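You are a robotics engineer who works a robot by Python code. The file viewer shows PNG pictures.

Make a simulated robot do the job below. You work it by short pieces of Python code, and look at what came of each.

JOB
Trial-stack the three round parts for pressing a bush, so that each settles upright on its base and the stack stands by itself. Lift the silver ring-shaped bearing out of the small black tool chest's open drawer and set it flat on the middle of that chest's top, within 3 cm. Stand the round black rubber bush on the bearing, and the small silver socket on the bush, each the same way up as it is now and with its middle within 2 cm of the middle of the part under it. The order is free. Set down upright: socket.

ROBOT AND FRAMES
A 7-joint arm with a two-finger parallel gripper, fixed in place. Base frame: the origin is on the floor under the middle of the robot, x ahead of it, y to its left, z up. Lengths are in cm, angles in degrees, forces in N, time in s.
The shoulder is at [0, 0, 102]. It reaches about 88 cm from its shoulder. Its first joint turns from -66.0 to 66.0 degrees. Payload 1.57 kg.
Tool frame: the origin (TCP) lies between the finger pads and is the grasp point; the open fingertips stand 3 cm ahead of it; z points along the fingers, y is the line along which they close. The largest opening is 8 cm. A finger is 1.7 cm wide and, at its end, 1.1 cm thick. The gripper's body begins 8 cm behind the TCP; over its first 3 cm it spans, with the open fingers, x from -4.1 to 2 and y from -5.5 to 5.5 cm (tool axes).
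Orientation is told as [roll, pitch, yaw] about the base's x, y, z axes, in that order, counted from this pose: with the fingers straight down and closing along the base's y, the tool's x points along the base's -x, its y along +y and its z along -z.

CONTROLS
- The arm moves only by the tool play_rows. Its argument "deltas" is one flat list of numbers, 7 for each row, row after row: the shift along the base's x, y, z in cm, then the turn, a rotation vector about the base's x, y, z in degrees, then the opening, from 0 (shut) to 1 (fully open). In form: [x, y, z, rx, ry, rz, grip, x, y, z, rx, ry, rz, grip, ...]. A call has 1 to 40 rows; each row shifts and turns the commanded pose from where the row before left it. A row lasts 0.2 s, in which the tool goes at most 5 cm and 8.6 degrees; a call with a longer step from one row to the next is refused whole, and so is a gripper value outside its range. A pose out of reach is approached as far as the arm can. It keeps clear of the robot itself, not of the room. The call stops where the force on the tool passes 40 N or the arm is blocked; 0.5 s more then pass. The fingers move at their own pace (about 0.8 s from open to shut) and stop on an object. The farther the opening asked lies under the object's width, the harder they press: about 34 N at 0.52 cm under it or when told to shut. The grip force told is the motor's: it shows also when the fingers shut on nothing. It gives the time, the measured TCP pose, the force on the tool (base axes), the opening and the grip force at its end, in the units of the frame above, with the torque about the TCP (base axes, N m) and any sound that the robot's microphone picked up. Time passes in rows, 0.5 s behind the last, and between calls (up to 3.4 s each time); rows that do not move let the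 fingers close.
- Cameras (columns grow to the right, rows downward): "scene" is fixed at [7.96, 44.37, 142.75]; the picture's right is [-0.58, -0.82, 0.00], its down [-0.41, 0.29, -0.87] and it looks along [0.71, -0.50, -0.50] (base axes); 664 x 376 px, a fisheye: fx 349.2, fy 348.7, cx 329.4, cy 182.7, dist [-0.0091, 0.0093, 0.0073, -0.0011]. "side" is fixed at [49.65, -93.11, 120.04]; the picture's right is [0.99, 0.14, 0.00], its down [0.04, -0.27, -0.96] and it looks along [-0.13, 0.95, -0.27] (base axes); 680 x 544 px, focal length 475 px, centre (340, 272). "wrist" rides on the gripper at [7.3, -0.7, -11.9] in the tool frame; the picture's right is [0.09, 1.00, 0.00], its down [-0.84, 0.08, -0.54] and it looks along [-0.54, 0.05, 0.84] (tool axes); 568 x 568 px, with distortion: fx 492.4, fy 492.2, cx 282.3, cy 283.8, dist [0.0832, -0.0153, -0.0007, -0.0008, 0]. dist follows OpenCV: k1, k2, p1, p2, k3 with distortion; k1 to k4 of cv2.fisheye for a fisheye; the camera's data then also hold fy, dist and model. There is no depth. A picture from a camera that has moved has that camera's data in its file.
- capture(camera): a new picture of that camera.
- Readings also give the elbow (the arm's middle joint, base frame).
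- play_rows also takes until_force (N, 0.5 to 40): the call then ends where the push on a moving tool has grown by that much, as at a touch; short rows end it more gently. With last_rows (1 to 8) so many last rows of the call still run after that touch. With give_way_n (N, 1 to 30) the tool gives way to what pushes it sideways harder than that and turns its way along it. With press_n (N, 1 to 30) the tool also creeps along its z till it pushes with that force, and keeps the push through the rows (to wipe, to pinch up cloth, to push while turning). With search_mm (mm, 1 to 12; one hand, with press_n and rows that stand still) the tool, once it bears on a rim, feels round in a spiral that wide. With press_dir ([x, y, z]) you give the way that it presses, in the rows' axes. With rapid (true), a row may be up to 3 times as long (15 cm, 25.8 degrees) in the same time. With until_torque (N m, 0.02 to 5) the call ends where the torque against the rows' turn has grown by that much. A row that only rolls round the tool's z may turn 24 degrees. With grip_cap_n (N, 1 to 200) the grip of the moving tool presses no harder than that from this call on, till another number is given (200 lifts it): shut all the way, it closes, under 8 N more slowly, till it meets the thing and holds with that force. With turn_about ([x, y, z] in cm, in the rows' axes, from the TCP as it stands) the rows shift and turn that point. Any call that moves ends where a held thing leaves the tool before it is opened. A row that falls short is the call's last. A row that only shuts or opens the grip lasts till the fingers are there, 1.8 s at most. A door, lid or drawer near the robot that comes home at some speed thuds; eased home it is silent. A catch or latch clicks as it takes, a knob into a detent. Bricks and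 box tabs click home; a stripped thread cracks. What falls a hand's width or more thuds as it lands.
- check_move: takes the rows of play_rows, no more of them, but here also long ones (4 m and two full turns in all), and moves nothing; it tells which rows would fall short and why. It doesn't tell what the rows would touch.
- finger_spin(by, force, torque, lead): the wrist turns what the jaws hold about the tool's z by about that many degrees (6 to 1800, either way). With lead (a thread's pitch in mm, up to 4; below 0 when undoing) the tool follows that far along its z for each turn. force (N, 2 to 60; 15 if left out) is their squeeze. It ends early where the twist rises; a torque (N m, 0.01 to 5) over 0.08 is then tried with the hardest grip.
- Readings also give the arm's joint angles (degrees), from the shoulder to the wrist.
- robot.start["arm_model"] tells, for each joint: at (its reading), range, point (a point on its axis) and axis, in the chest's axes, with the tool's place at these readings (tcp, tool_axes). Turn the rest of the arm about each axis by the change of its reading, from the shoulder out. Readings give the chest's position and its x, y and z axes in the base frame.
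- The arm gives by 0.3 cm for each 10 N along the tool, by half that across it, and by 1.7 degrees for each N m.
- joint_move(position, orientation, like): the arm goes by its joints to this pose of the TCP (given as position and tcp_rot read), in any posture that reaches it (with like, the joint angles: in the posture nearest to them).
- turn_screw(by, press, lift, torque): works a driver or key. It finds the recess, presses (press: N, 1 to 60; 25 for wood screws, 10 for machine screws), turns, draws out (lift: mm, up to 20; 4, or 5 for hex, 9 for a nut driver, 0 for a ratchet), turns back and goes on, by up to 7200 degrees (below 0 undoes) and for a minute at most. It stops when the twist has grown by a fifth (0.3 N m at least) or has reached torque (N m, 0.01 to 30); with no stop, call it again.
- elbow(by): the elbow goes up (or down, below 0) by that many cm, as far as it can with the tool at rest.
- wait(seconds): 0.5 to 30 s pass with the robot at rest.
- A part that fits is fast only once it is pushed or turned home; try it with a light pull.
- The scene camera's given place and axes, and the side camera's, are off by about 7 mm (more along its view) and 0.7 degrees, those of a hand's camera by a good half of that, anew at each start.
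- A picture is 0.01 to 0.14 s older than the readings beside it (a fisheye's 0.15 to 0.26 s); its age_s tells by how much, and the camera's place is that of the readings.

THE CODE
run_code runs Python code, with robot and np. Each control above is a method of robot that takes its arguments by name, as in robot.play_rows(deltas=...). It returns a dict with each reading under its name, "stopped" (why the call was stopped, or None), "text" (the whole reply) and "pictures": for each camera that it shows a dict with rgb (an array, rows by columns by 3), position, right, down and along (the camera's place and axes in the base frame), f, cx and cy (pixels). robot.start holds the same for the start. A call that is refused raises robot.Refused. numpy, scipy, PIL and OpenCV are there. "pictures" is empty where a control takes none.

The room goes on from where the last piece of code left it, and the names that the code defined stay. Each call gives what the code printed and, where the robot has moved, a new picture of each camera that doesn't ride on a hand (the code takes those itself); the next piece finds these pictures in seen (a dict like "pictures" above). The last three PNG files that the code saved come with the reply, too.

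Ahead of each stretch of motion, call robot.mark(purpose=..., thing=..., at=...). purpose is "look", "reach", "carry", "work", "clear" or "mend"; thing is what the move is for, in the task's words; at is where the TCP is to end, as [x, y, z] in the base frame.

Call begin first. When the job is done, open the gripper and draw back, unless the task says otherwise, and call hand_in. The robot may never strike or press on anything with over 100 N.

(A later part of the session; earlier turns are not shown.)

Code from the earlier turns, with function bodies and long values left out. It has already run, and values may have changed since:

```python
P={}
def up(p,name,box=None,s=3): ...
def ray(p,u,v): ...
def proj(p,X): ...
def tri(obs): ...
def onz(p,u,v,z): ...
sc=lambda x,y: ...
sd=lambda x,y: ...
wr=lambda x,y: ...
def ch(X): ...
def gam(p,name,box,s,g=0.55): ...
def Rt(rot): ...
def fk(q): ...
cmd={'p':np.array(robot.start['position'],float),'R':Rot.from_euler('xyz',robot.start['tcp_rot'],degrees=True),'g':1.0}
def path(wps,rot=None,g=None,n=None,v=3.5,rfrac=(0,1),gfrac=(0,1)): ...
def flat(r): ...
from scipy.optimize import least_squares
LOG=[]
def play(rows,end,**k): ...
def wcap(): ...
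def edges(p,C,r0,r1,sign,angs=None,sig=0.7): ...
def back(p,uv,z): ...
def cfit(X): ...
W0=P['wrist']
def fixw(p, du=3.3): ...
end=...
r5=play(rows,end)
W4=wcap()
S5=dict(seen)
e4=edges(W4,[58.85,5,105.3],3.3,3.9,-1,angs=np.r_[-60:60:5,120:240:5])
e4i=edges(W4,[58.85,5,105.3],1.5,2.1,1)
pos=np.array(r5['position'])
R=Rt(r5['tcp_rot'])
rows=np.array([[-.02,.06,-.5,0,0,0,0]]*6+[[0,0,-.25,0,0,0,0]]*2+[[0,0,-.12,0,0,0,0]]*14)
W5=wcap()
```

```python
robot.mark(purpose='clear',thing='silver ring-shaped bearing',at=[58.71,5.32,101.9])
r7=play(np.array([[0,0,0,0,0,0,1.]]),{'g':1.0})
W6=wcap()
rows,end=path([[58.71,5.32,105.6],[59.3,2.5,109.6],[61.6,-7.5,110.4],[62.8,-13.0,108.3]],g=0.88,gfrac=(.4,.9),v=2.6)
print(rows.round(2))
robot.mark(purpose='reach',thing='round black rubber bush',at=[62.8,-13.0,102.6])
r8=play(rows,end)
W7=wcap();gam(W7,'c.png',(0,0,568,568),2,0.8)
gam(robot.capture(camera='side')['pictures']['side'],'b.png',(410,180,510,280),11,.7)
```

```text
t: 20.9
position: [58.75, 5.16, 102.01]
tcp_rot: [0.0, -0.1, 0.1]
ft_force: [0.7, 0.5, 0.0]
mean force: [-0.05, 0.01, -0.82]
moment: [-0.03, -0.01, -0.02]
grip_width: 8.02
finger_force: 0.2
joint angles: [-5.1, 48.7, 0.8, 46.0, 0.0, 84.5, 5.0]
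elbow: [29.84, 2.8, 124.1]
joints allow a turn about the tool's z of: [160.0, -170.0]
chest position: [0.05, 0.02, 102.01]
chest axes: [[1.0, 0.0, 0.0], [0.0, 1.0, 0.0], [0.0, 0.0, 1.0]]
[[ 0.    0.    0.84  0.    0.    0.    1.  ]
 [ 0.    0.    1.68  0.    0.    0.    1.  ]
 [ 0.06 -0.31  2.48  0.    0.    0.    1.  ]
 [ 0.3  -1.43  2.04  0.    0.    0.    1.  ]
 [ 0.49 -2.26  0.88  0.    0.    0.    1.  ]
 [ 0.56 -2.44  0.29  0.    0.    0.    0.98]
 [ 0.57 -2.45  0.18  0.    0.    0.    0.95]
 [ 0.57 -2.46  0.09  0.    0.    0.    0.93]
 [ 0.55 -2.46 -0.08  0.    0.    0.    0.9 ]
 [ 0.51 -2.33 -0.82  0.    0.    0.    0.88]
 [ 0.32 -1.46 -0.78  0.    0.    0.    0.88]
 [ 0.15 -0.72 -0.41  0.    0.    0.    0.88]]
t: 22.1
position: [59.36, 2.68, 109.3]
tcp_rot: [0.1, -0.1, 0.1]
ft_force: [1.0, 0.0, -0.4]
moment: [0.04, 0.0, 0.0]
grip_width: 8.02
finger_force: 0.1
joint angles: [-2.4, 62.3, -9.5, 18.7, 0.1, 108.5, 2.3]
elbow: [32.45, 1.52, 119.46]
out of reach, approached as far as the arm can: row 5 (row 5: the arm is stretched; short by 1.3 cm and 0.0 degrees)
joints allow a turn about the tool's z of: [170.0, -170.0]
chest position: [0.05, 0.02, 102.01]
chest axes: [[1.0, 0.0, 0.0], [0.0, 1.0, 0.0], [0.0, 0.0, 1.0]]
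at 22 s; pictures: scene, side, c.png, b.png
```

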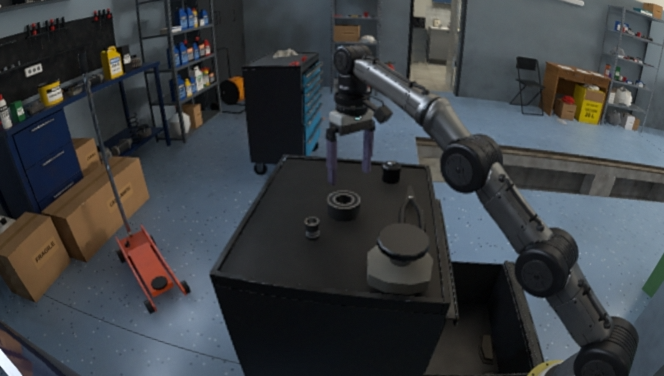

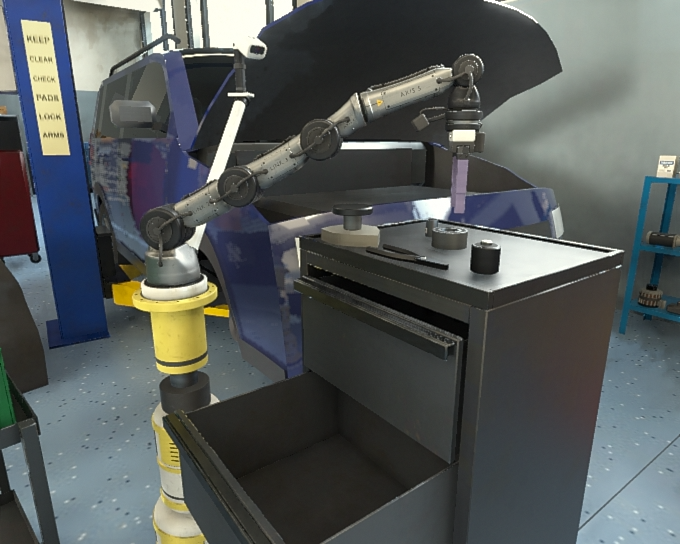

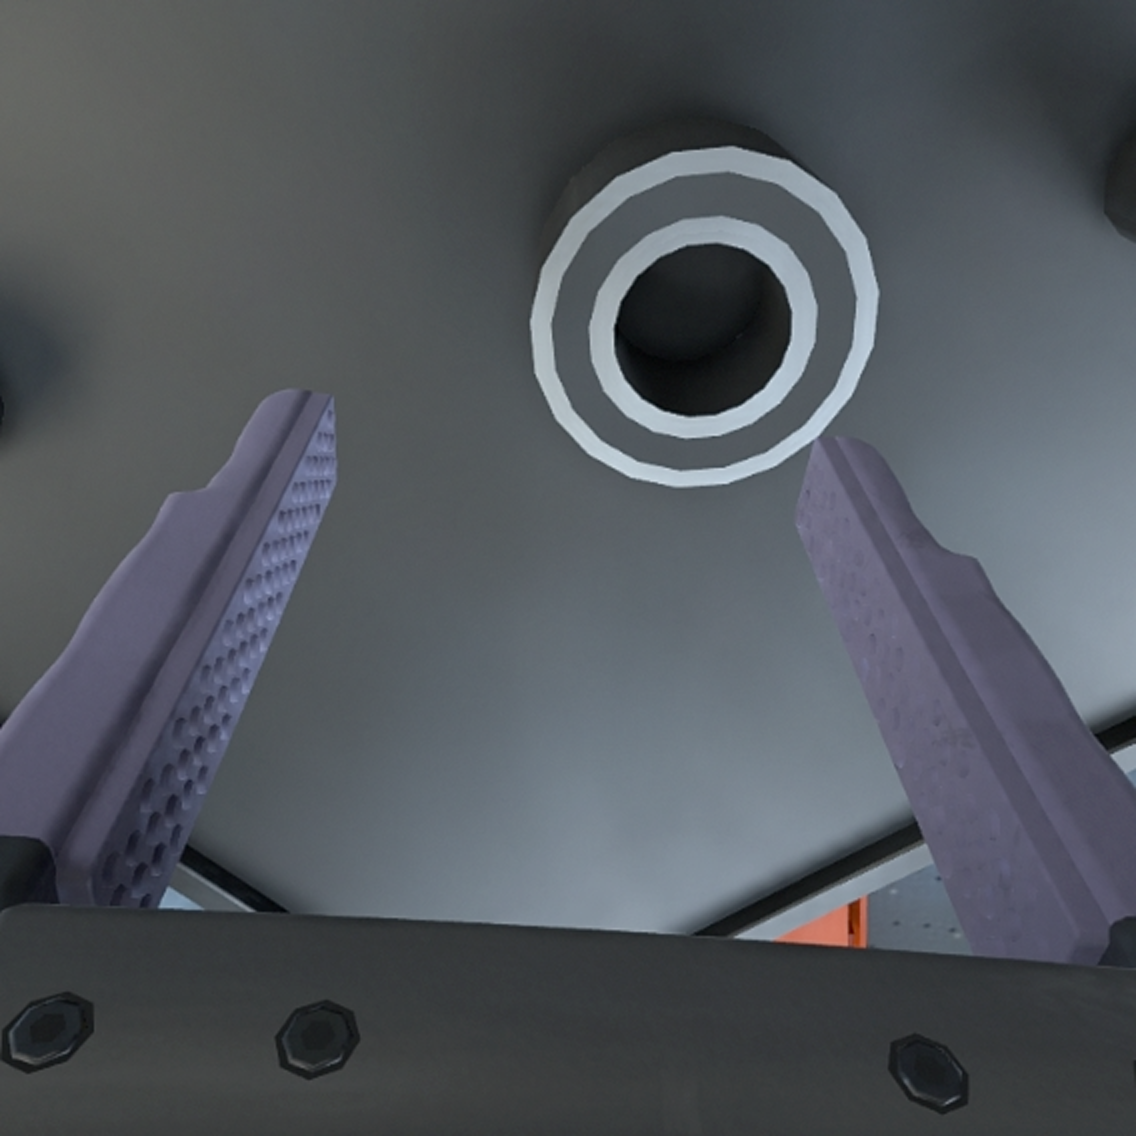

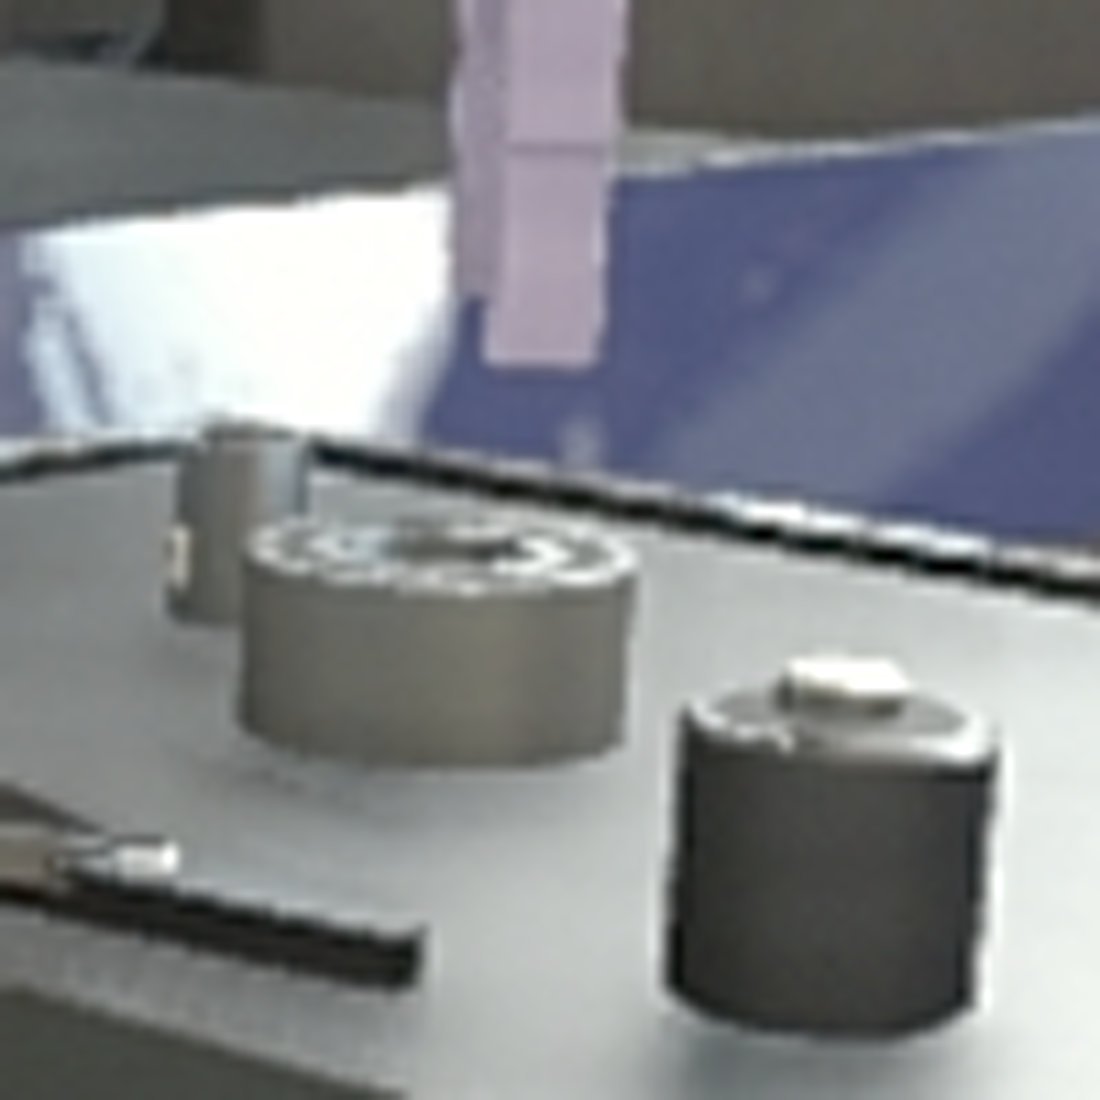

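```python
cmd['p']=np.array(r8['position'],float);cmd['g']=1.0
print(tri([(P['side'],485.2,242.0),(P['scene'],389.1,164.1)]), tri([(P['side'],485.2,242.0),(P['scene'],389.1,164.1),(fixw(W0),287.8,441.8)]))
e7=edges(W7,[58.7,5.5,101.25],3.3,3.9,-1);e7i=edges(W7,[58.7,5.5,101.25],1.5,2.1,1);e6i=edges(W6,[58.7,5.5,101.25],1.5,2.1,1)
for z in (101.0,101.2,101.4,101.7): print(z,cfit(back(fixw(W7),e7,z)),cfit(back(fixw(W7),e7i,z)),cfit(back(fixw(W6),e6i,z)))
rows,end=path([[60.3,-6,109.4],[61.3,-13.0,107.8]],[0,-20,0],g=0.88,gfrac=(.2,.9),v=2.6,rfrac=(0,.8))
print(rows.round(2))
print(robot.check_move(deltas=flat(rows)+[1,0,-5.3,0,0,0,.88, 0,0,6,0,0,0,0, -4,18.3,0,0,0,0,0, 0,0,9,0,0,0,0])['text'])
```

```text
(array([ 62.86, -12.82, 103.31]), [0.12, 0.12]) (array([ 62.96, -13.37, 103.25]), [0.29, 0.35, 0.33])
101.0 (array([58.849,  5.174,  3.602]), 0.009) (array([58.846,  5.174,  1.858]), 0.006) (array([58.931,  5.449,  1.88 ]), 0.007)
101.2 (array([58.781,  5.139,  3.566]), 0.009) (array([58.778,  5.139,  1.84 ]), 0.006) (array([58.813,  5.436,  1.85 ]), 0.007)
101.4 (array([58.713,  5.104,  3.531]), 0.009) (array([58.71 ,  5.104,  1.821]), 0.006) (array([58.696,  5.423,  1.821]), 0.007)
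101.7 (array([58.61 ,  5.052,  3.477]), 0.009) (array([58.607,  5.051,  1.794]), 0.006) (array([58.52 ,  5.404,  1.778]), 0.006)
[[ 0.07 -0.76  0.02  0.   -1.19  0.    1.  ]
 [ 0.15 -1.52  0.04  0.   -2.38  0.    1.  ]
 [ 0.24 -2.28  0.03  0.   -3.57  0.    0.99]
 [ 0.26 -2.27  0.01  0.   -3.57  0.    0.96]
 [ 0.28 -2.27 -0.01  0.   -3.57  0.    0.94]
 [ 0.3  -2.25 -0.29  0.   -3.57  0.    0.91]
 [ 0.32 -2.19 -0.58  0.   -2.14  0.    0.89]
 [ 0.22 -1.43 -0.47  0.   -0.    0.    0.88]
 [ 0.11 -0.71 -0.24  0.   -0.    0.    0.88]]
every row is in reach
at 22 s; pictures: scene, side
```

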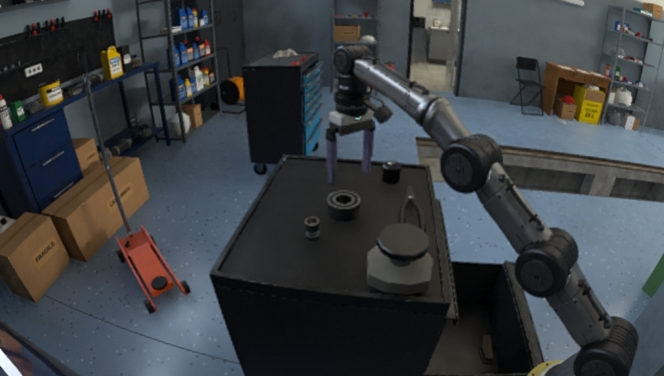

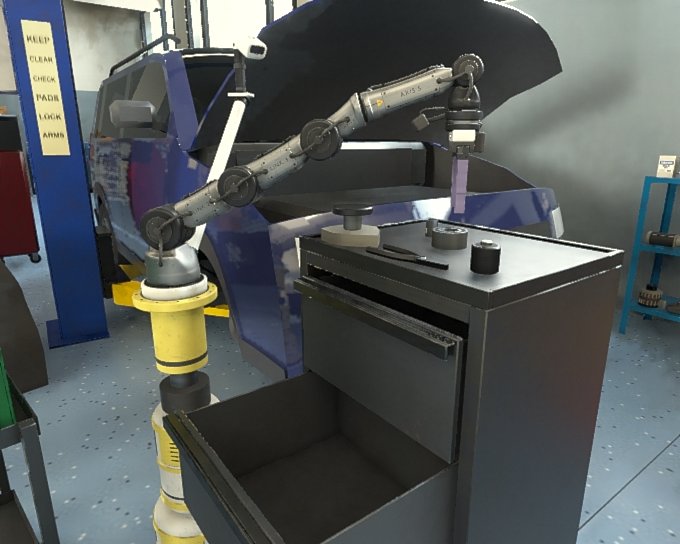

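```python
def play(rows,end,**k):
    r=robot.play_rows(deltas=flat(rows),**k)
    print('\n'.join(l for l in r['text'].split('\n') if not l.startswith(('chest','joints allow'))))
    cmd.update(end)
    if r['stopped'] or 'out of reach' in r['text']:
        cmd['p']=np.array(r['position'],float)
    LOG.append(r)
    return r
def scap(c='side'): return robot.capture(camera=c)['pictures'][c]
robot.mark(purpose='reach',thing='round black rubber bush',at=[62.4,-13.0,102.5])
r9=play(rows,end)
W8=wcap();gam(W8,'c.png',(0,0,568,568),2,0.8)
S8=scap();gam(S8,'b.png',(420,190,520,290),11,.7)
```

```text
t: 24.5
position: [61.33, -13.26, 107.76]
tcp_rot: [0.1, -19.7, -0.1]
ft_force: [0.5, -0.2, 0.3]
moment: [0.01, 0.0, -0.02]
grip_width: 7.02
finger_force: 0.1
joint angles: [13.8, 36.2, 10.1, 47.5, 5.0, 67.1, -14.9]
elbow: [25.93, -6.47, 127.6]
at 25 s; pictures: scene, side, c.png, b.png
```

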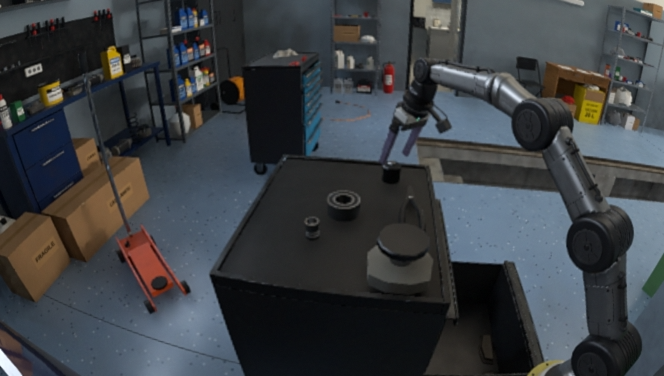

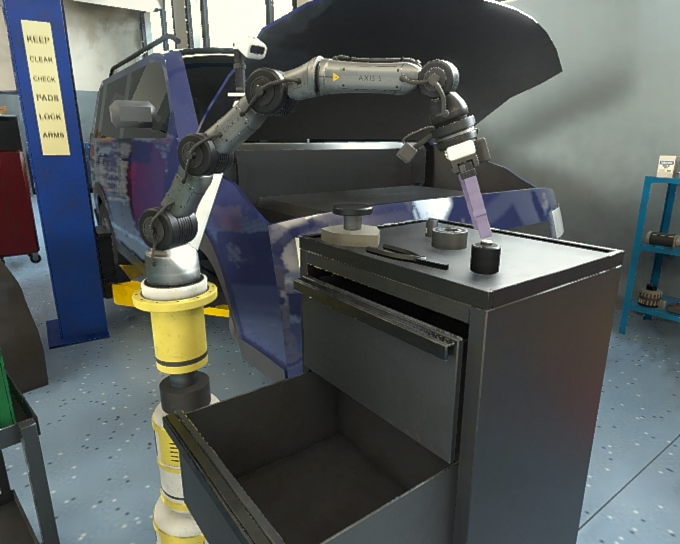

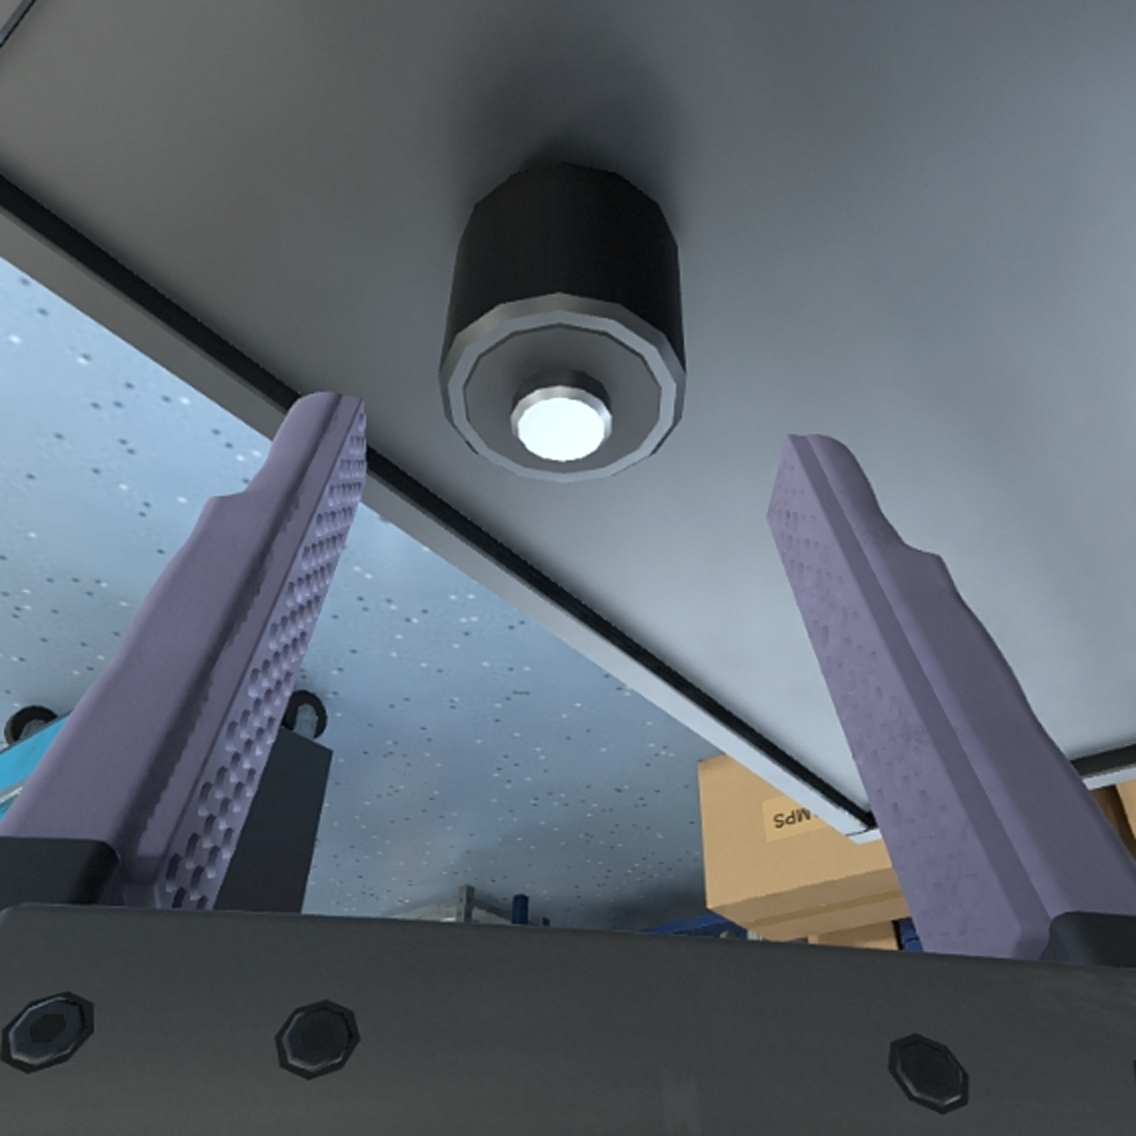

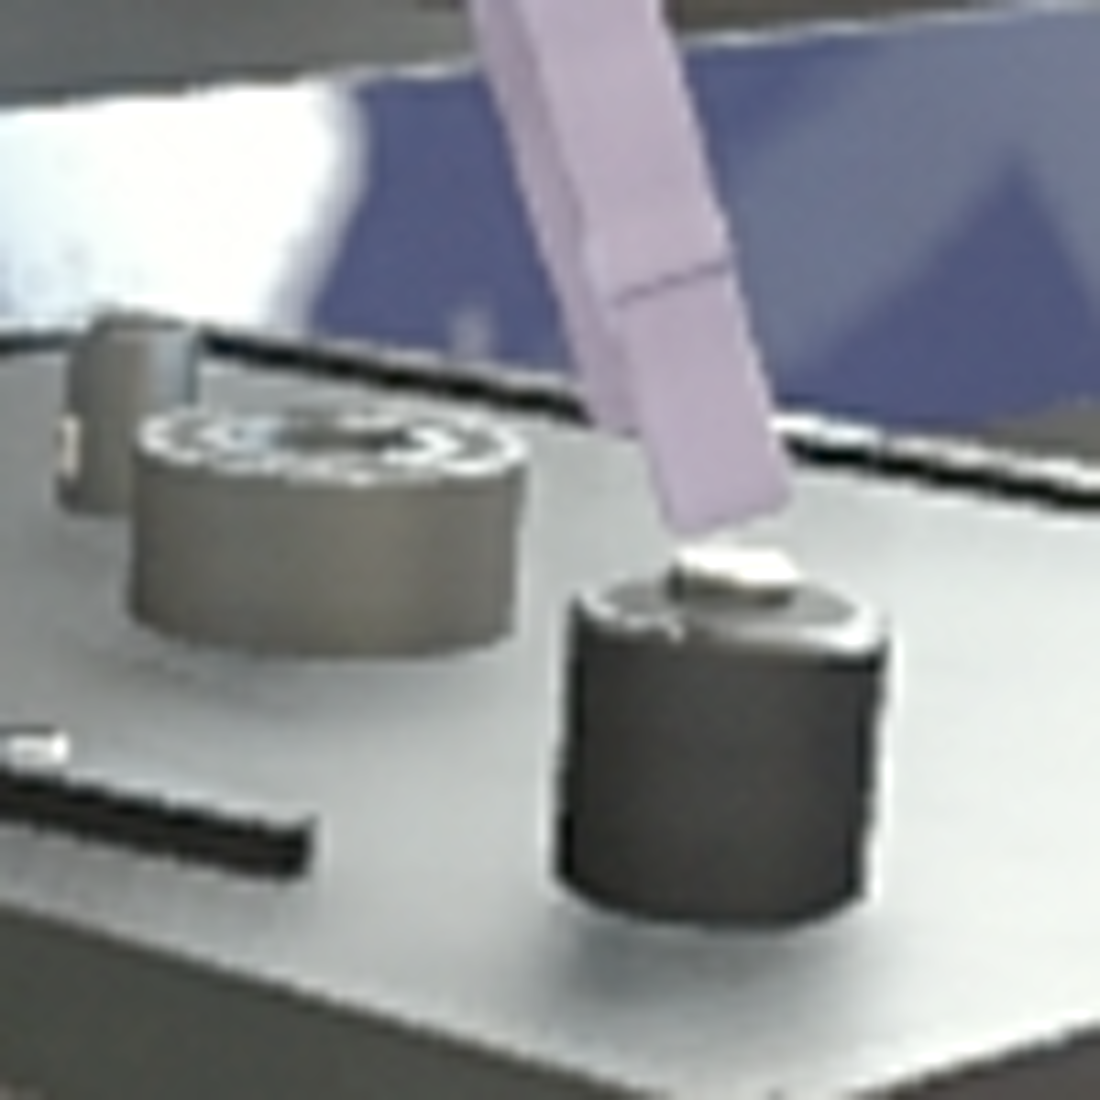

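```python
def fixw(p,du=3.3,back_=0.25):
    q=dict(p);q['position']=p['position']-p['right']*(du*0.6/492*16.5)-(p['along']-0.11*p['down'])*back_;q['cx']=p['cx']+du*0.4;return q
pos=np.array(r9['position']);R=Rt(r9['tcp_rot'])
t=proj(S8,pos+R@np.array([0,-3.95,3]))[0];off=np.array([486.2,236.5])-t;print('side off',off)
pin=np.array([486.3,240.9])-off
X,e=tri([(fixw(W8),280.4,214.3),(S8,*pin)]);print(X,e)
Cp=onz(W8,280.4,214.3,103.2)
ep=edges(W8,Cp,0.5,1.1,-1)
print(cfit(back(fixw(W8),ep,X[2])))
# outline points of the bush
bot=np.array([[457,243],[474,204],[513,173],[565,162],[616,173],[658,203],[677,247]])/2-.25
top=np.array([[440,374],[456,334],[498,305],[559,292],[622,304],[666,333],[686,373]])/2-.25
for z in (98.3,98.6,98.9,99.2): print('bot',z,cfit(back(fixw(W8),bot,z)))
for z in (102.2,102.5,102.8): print('top',z,cfit(back(fixw(W8),top,z)))
print(proj(fixw(W8),[pos+R@np.array([x,y,3]) for y in(-3.51,3.51) for x in (.8,-.8)])*2+.5)
```

```text
side off [-0.1548521  -1.67473931]
[ 63.05 -13.39 103.43] [0.01, 0.01]
(array([ 62.969, -13.395,   0.874]), 0.058)
bot 98.3 (array([ 63.21 , -13.423,   2.41 ]), 0.002)
bot 98.6 (array([ 62.995, -13.432,   2.371]), 0.002)
bot 98.9 (array([ 62.78 , -13.441,   2.331]), 0.002)
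bot 99.2 (array([ 62.566, -13.45 ,   2.292]), 0.002)
top 102.2 (array([ 63.336, -13.36 ,   2.426]), 0.011)
top 102.5 (array([ 63.06 , -13.373,   2.376]), 0.01)
top 102.8 (array([ 62.785, -13.385,   2.326]), 0.01)
[[360.97871693 400.63499257]
 [363.1868588  486.56055515]
 [781.31943976 437.33031584]
 [761.99894094 519.57960923]]
at 25 s; pictures: none, as the robot has not moved
```

```python
cmd['p']=np.array(r9['position'],float)
rows,end=path([[62.6,-13.39,102.4]],n=6)
print(robot.check_move(deltas=flat(rows))['text'])
r10=play(rows,end)
W9=wcap()
r11=play(np.array([[0,0,0,0,0,0,0.]]),{'g':0.0},grip_cap_n=22)
W10=wcap();gam(W10,'c.png',(0,0,568,568),2,0.8)
S10=scap();gam(S10,'b.png',(420,190,520,290),11,.7)
```

```text
every row is in reach
t: 26.2
position: [62.34, -13.18, 102.42]
tcp_rot: [0.1, -19.7, -0.1]
ft_force: [-0.6, 0.1, -0.1]
moment: [0.01, 0.03, -0.02]
grip_width: 7.02
finger_force: 0.0
joint angles: [13.6, 37.7, 13.5, 49.7, 5.2, 60.0, -15.3]
elbow: [26.92, -6.38, 125.94]
t: 27.4
position: [62.32, -13.2, 102.39]
tcp_rot: [0.0, -19.7, -0.1]
ft_force: [-0.4, -1.0, 0.8]
mean force: [0.16, 0.05, 0.06]
moment: [-0.01, -0.02, -0.04]
grip_width: 4.68
finger_force: 19.2
joint angles: [13.6, 37.6, 13.6, 49.8, 5.2, 59.9, -15.3]
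elbow: [26.63, -6.41, 125.88]
at 27 s; pictures: scene, side, c.png, b.png
```

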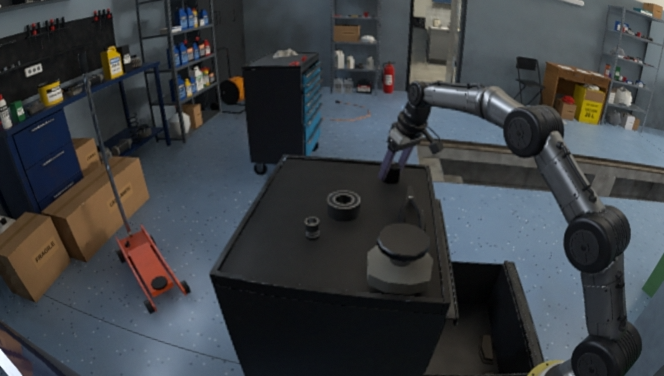

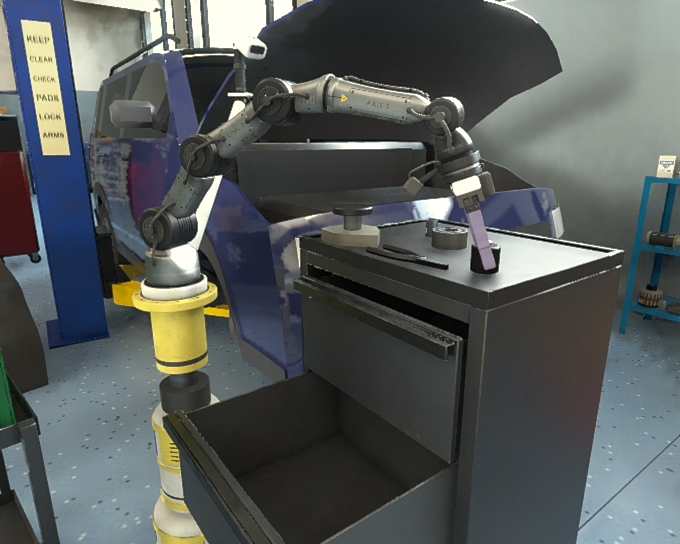

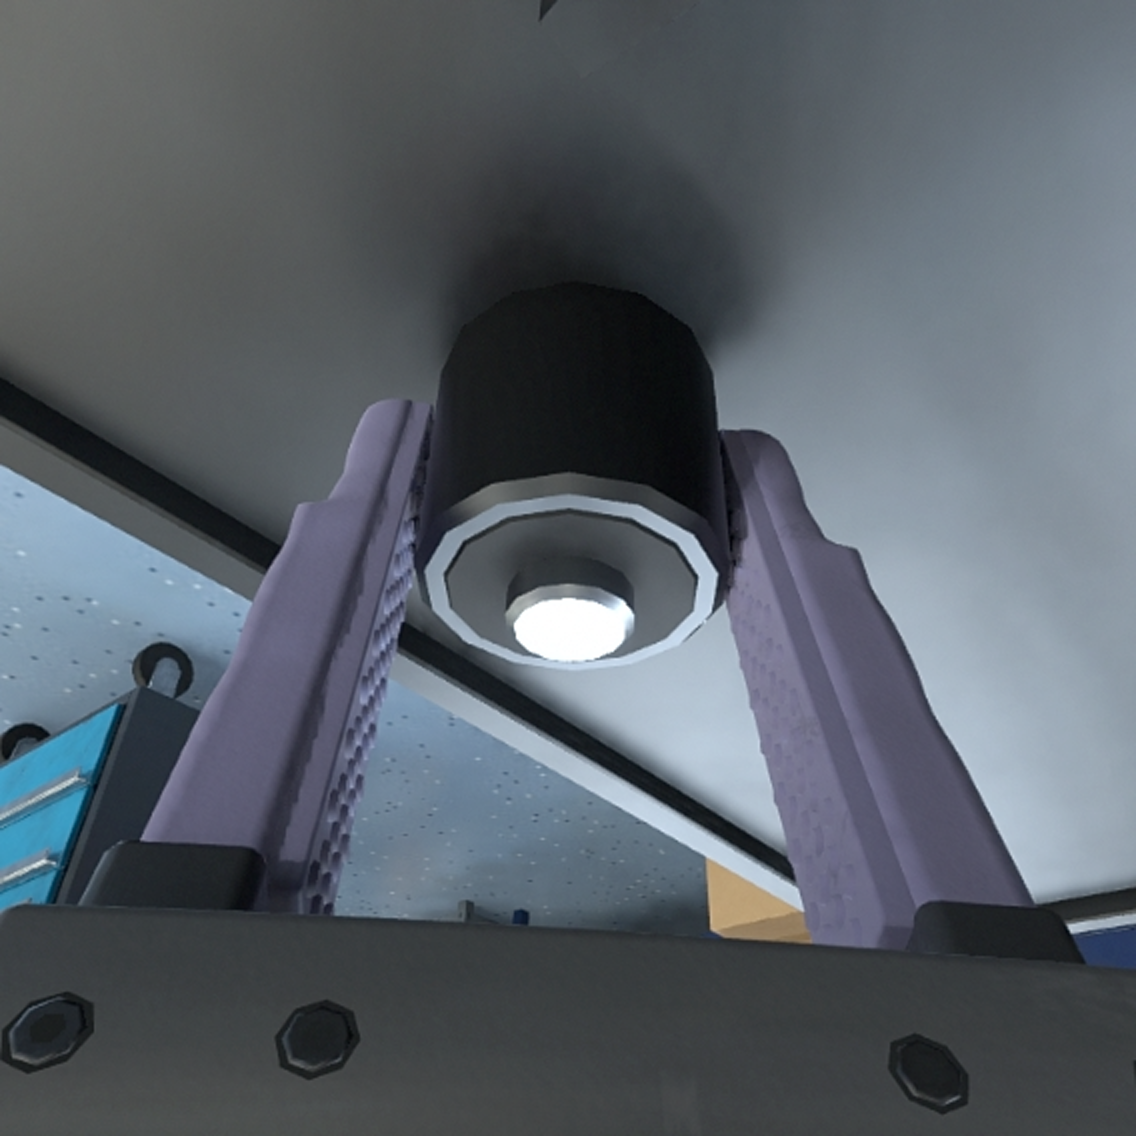

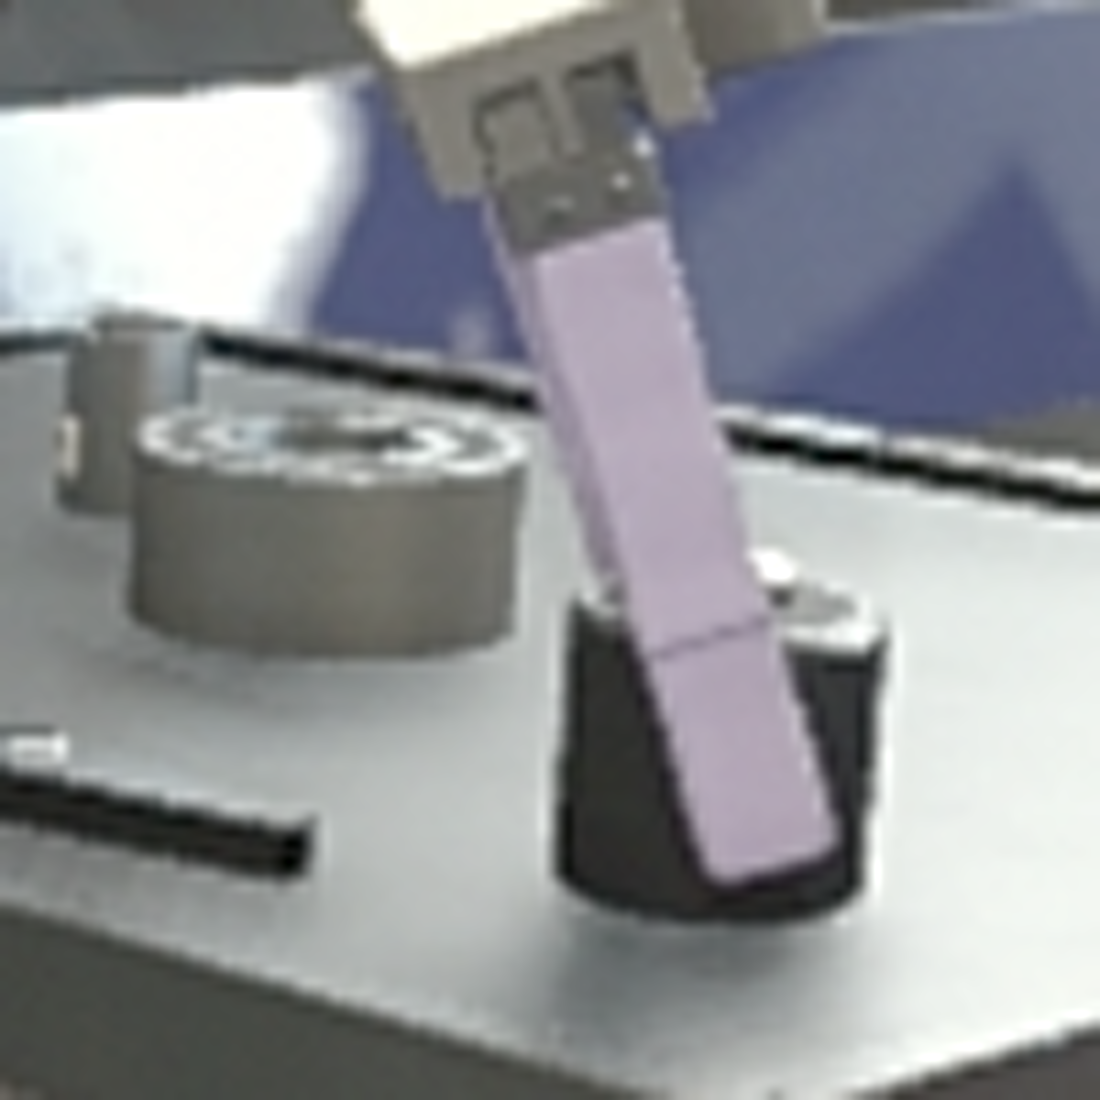

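```python
cmd['p']=np.array([62.45,-13.15,102.42])
rows,end=path([[62.2,-12.6,105.8],[60.6,-6.5,109.2],[58.6,1.8,109.2],[57.9,5.2,107.9]],v=2.4)
print(len(rows),robot.check_move(deltas=flat(rows))['text'])
robot.mark(purpose='carry',thing='round black rubber bush',at=[57.9,5.25,105.85])
r12=play(rows,end)
W11=wcap();gam(W11,'c.png',(0,0,568,568),2,0.8)
S11=scap();gam(S11,'b.png',(410,170,500,260),12,.7)
C11=scap('scene');gam(C11,'a.png',(295,145,405,245),11,.6)
```

```text
12 every row is in reach
t: 30.2
position: [58.06, 4.87, 107.98]
tcp_rot: [0.2, -19.8, -0.2]
ft_force: [0.5, 0.2, -2.1]
moment: [0.0, 0.02, 0.03]
grip_width: 4.68
finger_force: 19.4
joint angles: [-5.6, 24.5, 15.4, 60.4, -2.1, 59.9, 6.5]
elbow: [21.35, 2.14, 131.15]
at 30 s; pictures: scene, side, c.png, b.png, a.png
```

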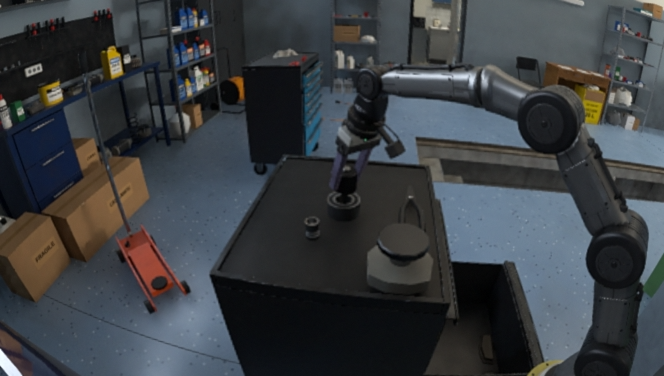

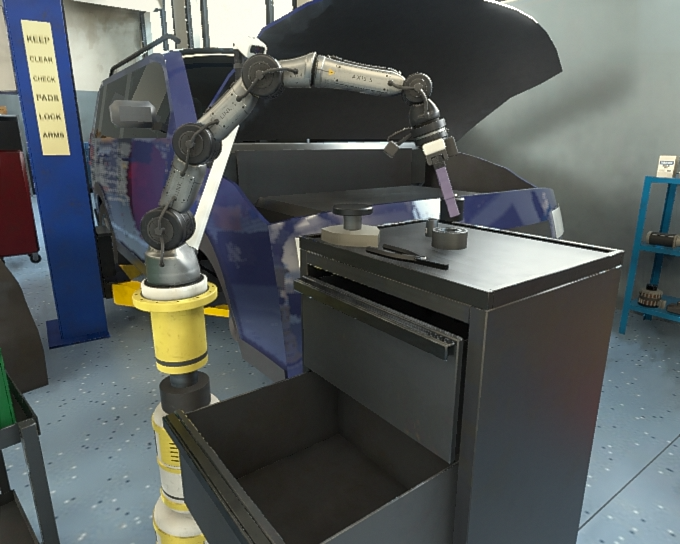

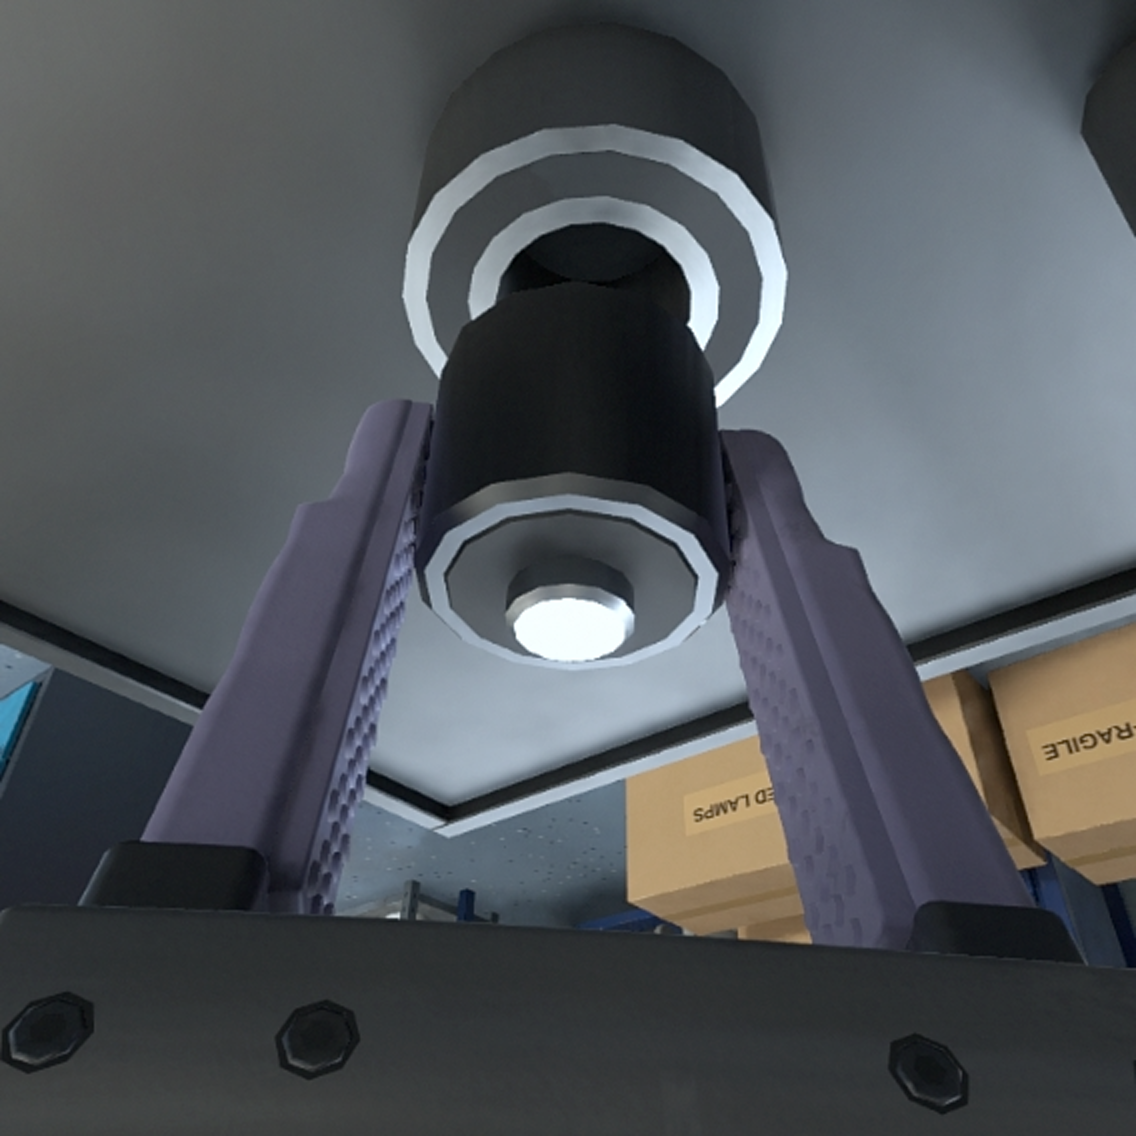

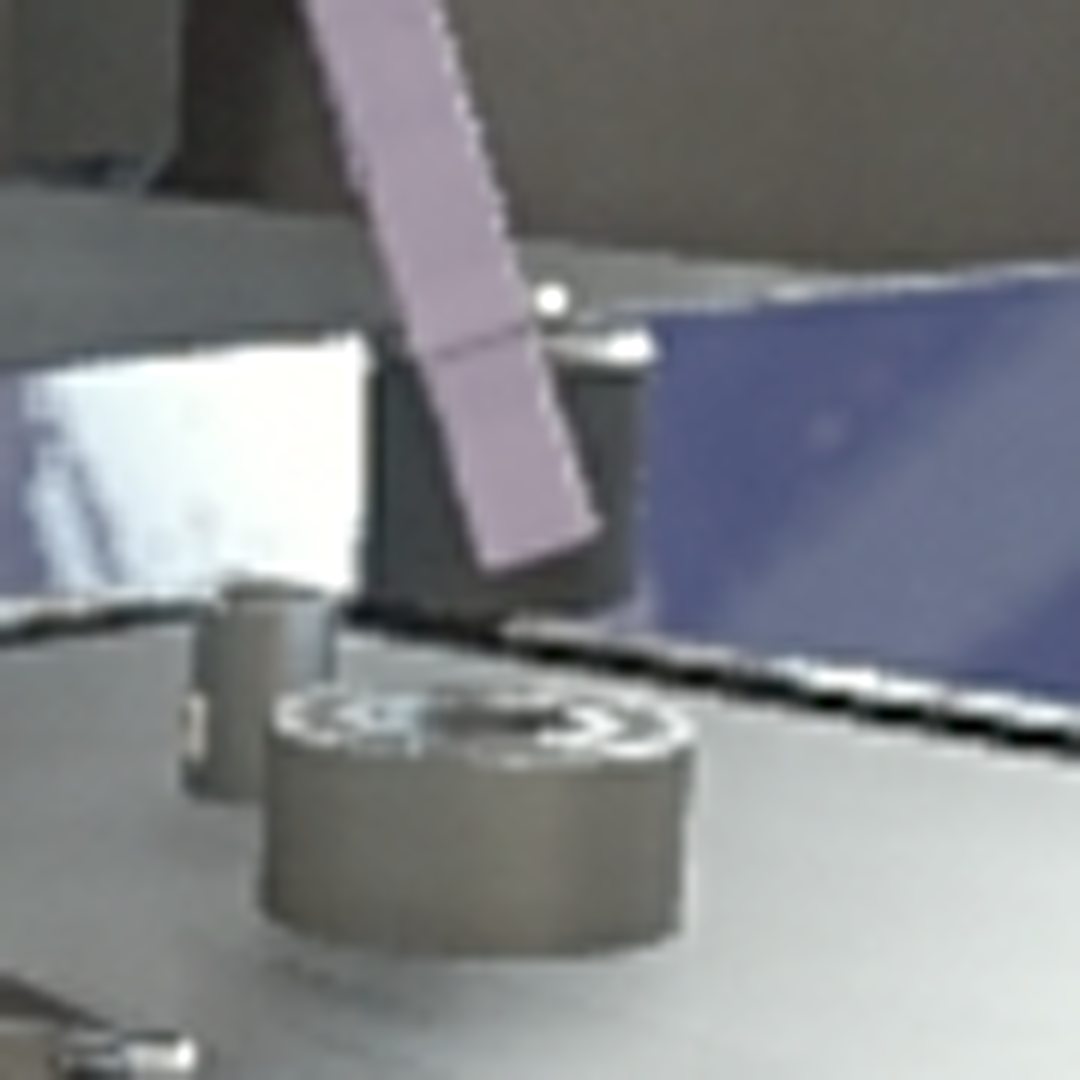

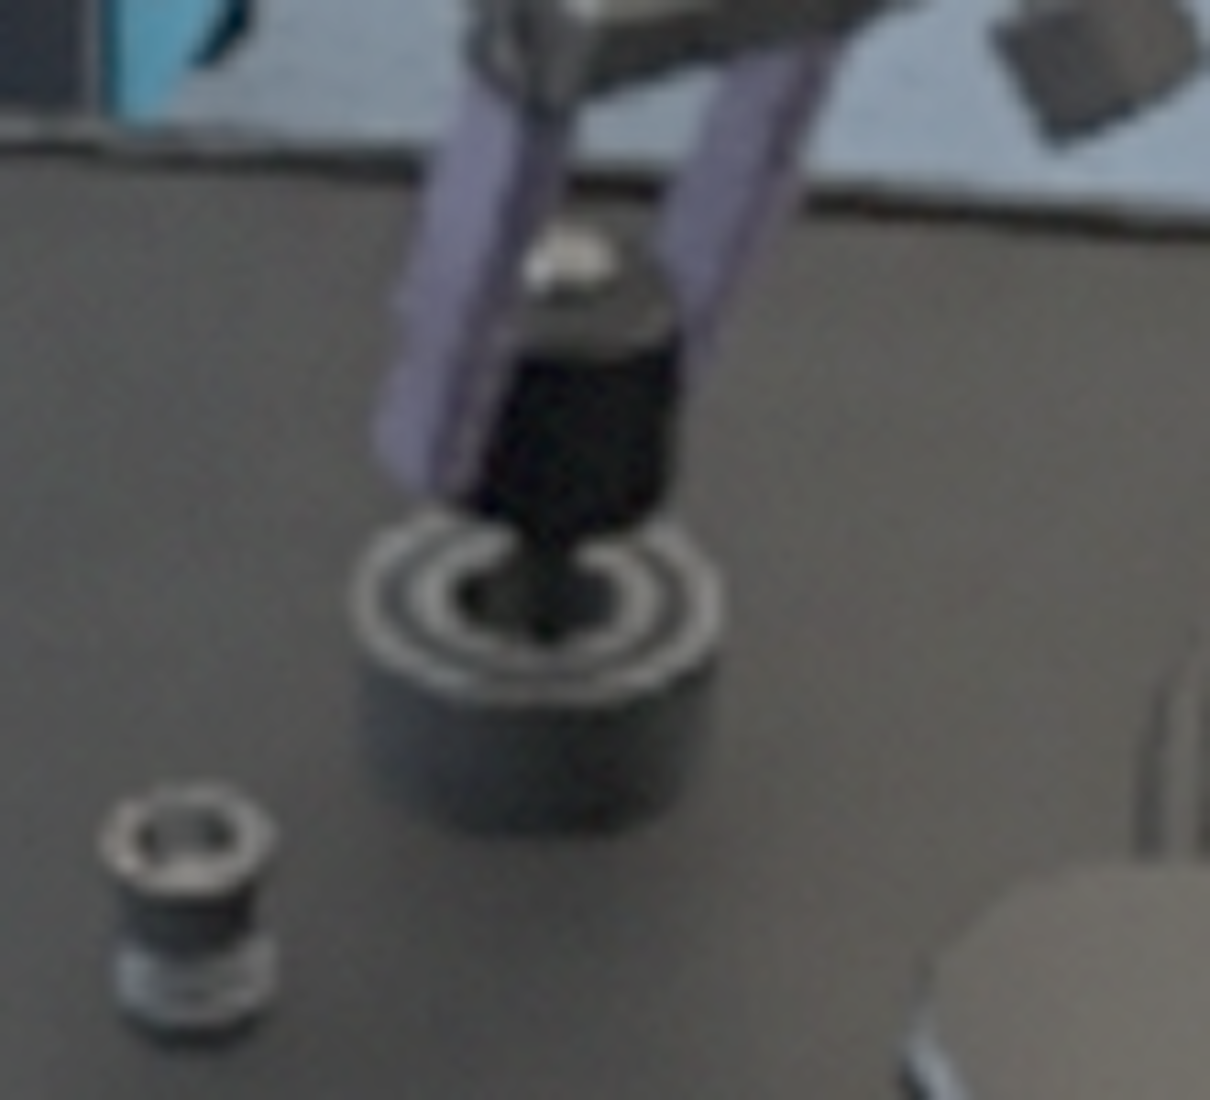

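```python
def cfit_r(p,uv,r,z0):
    from scipy.optimize import brentq
    def rad(z):
        X=back(p,uv,z);f=lambda x:np.linalg.norm(X[:,:2]-x[:2],axis=1)-x[2]
        return least_squares(f,np.r_[X[:,:2].mean(0),1],loss='soft_l1',f_scale=0.03).x
    z=brentq(lambda z:rad(z)[2]-r,z0-2,z0+2);x=rad(z);return np.array([x[0],x[1],z]).round(2)
eb=edges(W11,[58.6,5.3,101.6],3.25,4.0,-1,angs=np.arange(70,290,4))
for z in (101.5,101.7,101.9): print(z,cfit(back(fixw(W11),eb,z)))
print('bearing',cfit_r(fixw(W11),eb,3.56,101.7))
bot=np.array([[440,375],[463,326],[512,293],[576,281],[640,293],[691,328],[714,378]])/2-.25
print('bush bottom',cfit_r(fixw(W11),bot,2.38,104.1),[cfit(back(fixw(W11),bot,z)) for z in (103.9,104.1)])
print('pin',onz(fixw(W11),284.2,314.3,109.0))
print('side: bearing top',proj(S11,[58.6,5.25,101.7]),410+483/12-.5,'bush',proj(S11,[58.75,4.87,106]),410+505/12-.5)
print('scene: bearing top',proj(C11,[58.6,5.25,101.7]),295+539/11-.5,'pin',proj(C11,[58.75,4.87,109]),295+567/11-.5)
```

```text
101.5 (array([58.729,  5.235,  3.572]), 0.095)
101.7 (array([58.577,  5.222,  3.526]), 0.093)
101.9 (array([58.425,  5.208,  3.48 ]), 0.092)
bearing [ 58.69   5.23 101.55]
bush bottom [ 58.9    4.97 104.11] [(array([59.094,  4.987,  2.419]), 0.005), (array([58.909,  4.974,  2.381]), 0.005)]
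pin [ 58.89   4.97 109.  ]
side: bearing top [[449.22294108 231.21869329]] 449.75 bush [[451.45720047 210.60178444]] 451.5833333333333
scene: bearing top [[341.90981443 198.99670686]] 343.5 pin [[343.56561851 168.57794639]] 346.04545454545456
at 30 s; pictures: none, as the robot has not moved
```

```python
rows=np.array([[-.05,.11,-.45,0,0,0,0]]*3+[[0,0,-.2,0,0,0,0]]*2+[[0,0,-.1,0,0,0,0]]*10)
r13=play(rows,{'p':cmd['p']+rows[:,:3].sum(0)},until_force=3.5)
W12=wcap();gam(W12,'c.png',(0,0,568,568),2,0.8)
S12=scap();gam(S12,'b.png',(410,170,500,260),12,.7)
```

```text
t: 33.1
position: [57.83, 5.36, 105.87]
tcp_rot: [0.2, -19.8, -0.2]
ft_force: [0.2, 0.2, -0.5]
moment: [-0.01, 0.04, 0.01]
grip_width: 4.68
finger_force: 18.9
joint angles: [-6.0, 23.7, 17.5, 62.9, -2.4, 56.1, 7.2]
elbow: [21.83, 2.25, 130.73]
stopped in row 12: the force on the tool changed by as much as was asked; the commanded pose now lies on the row's line, as far along as the tool got
at 33 s; pictures: scene, side, c.png, b.png
```

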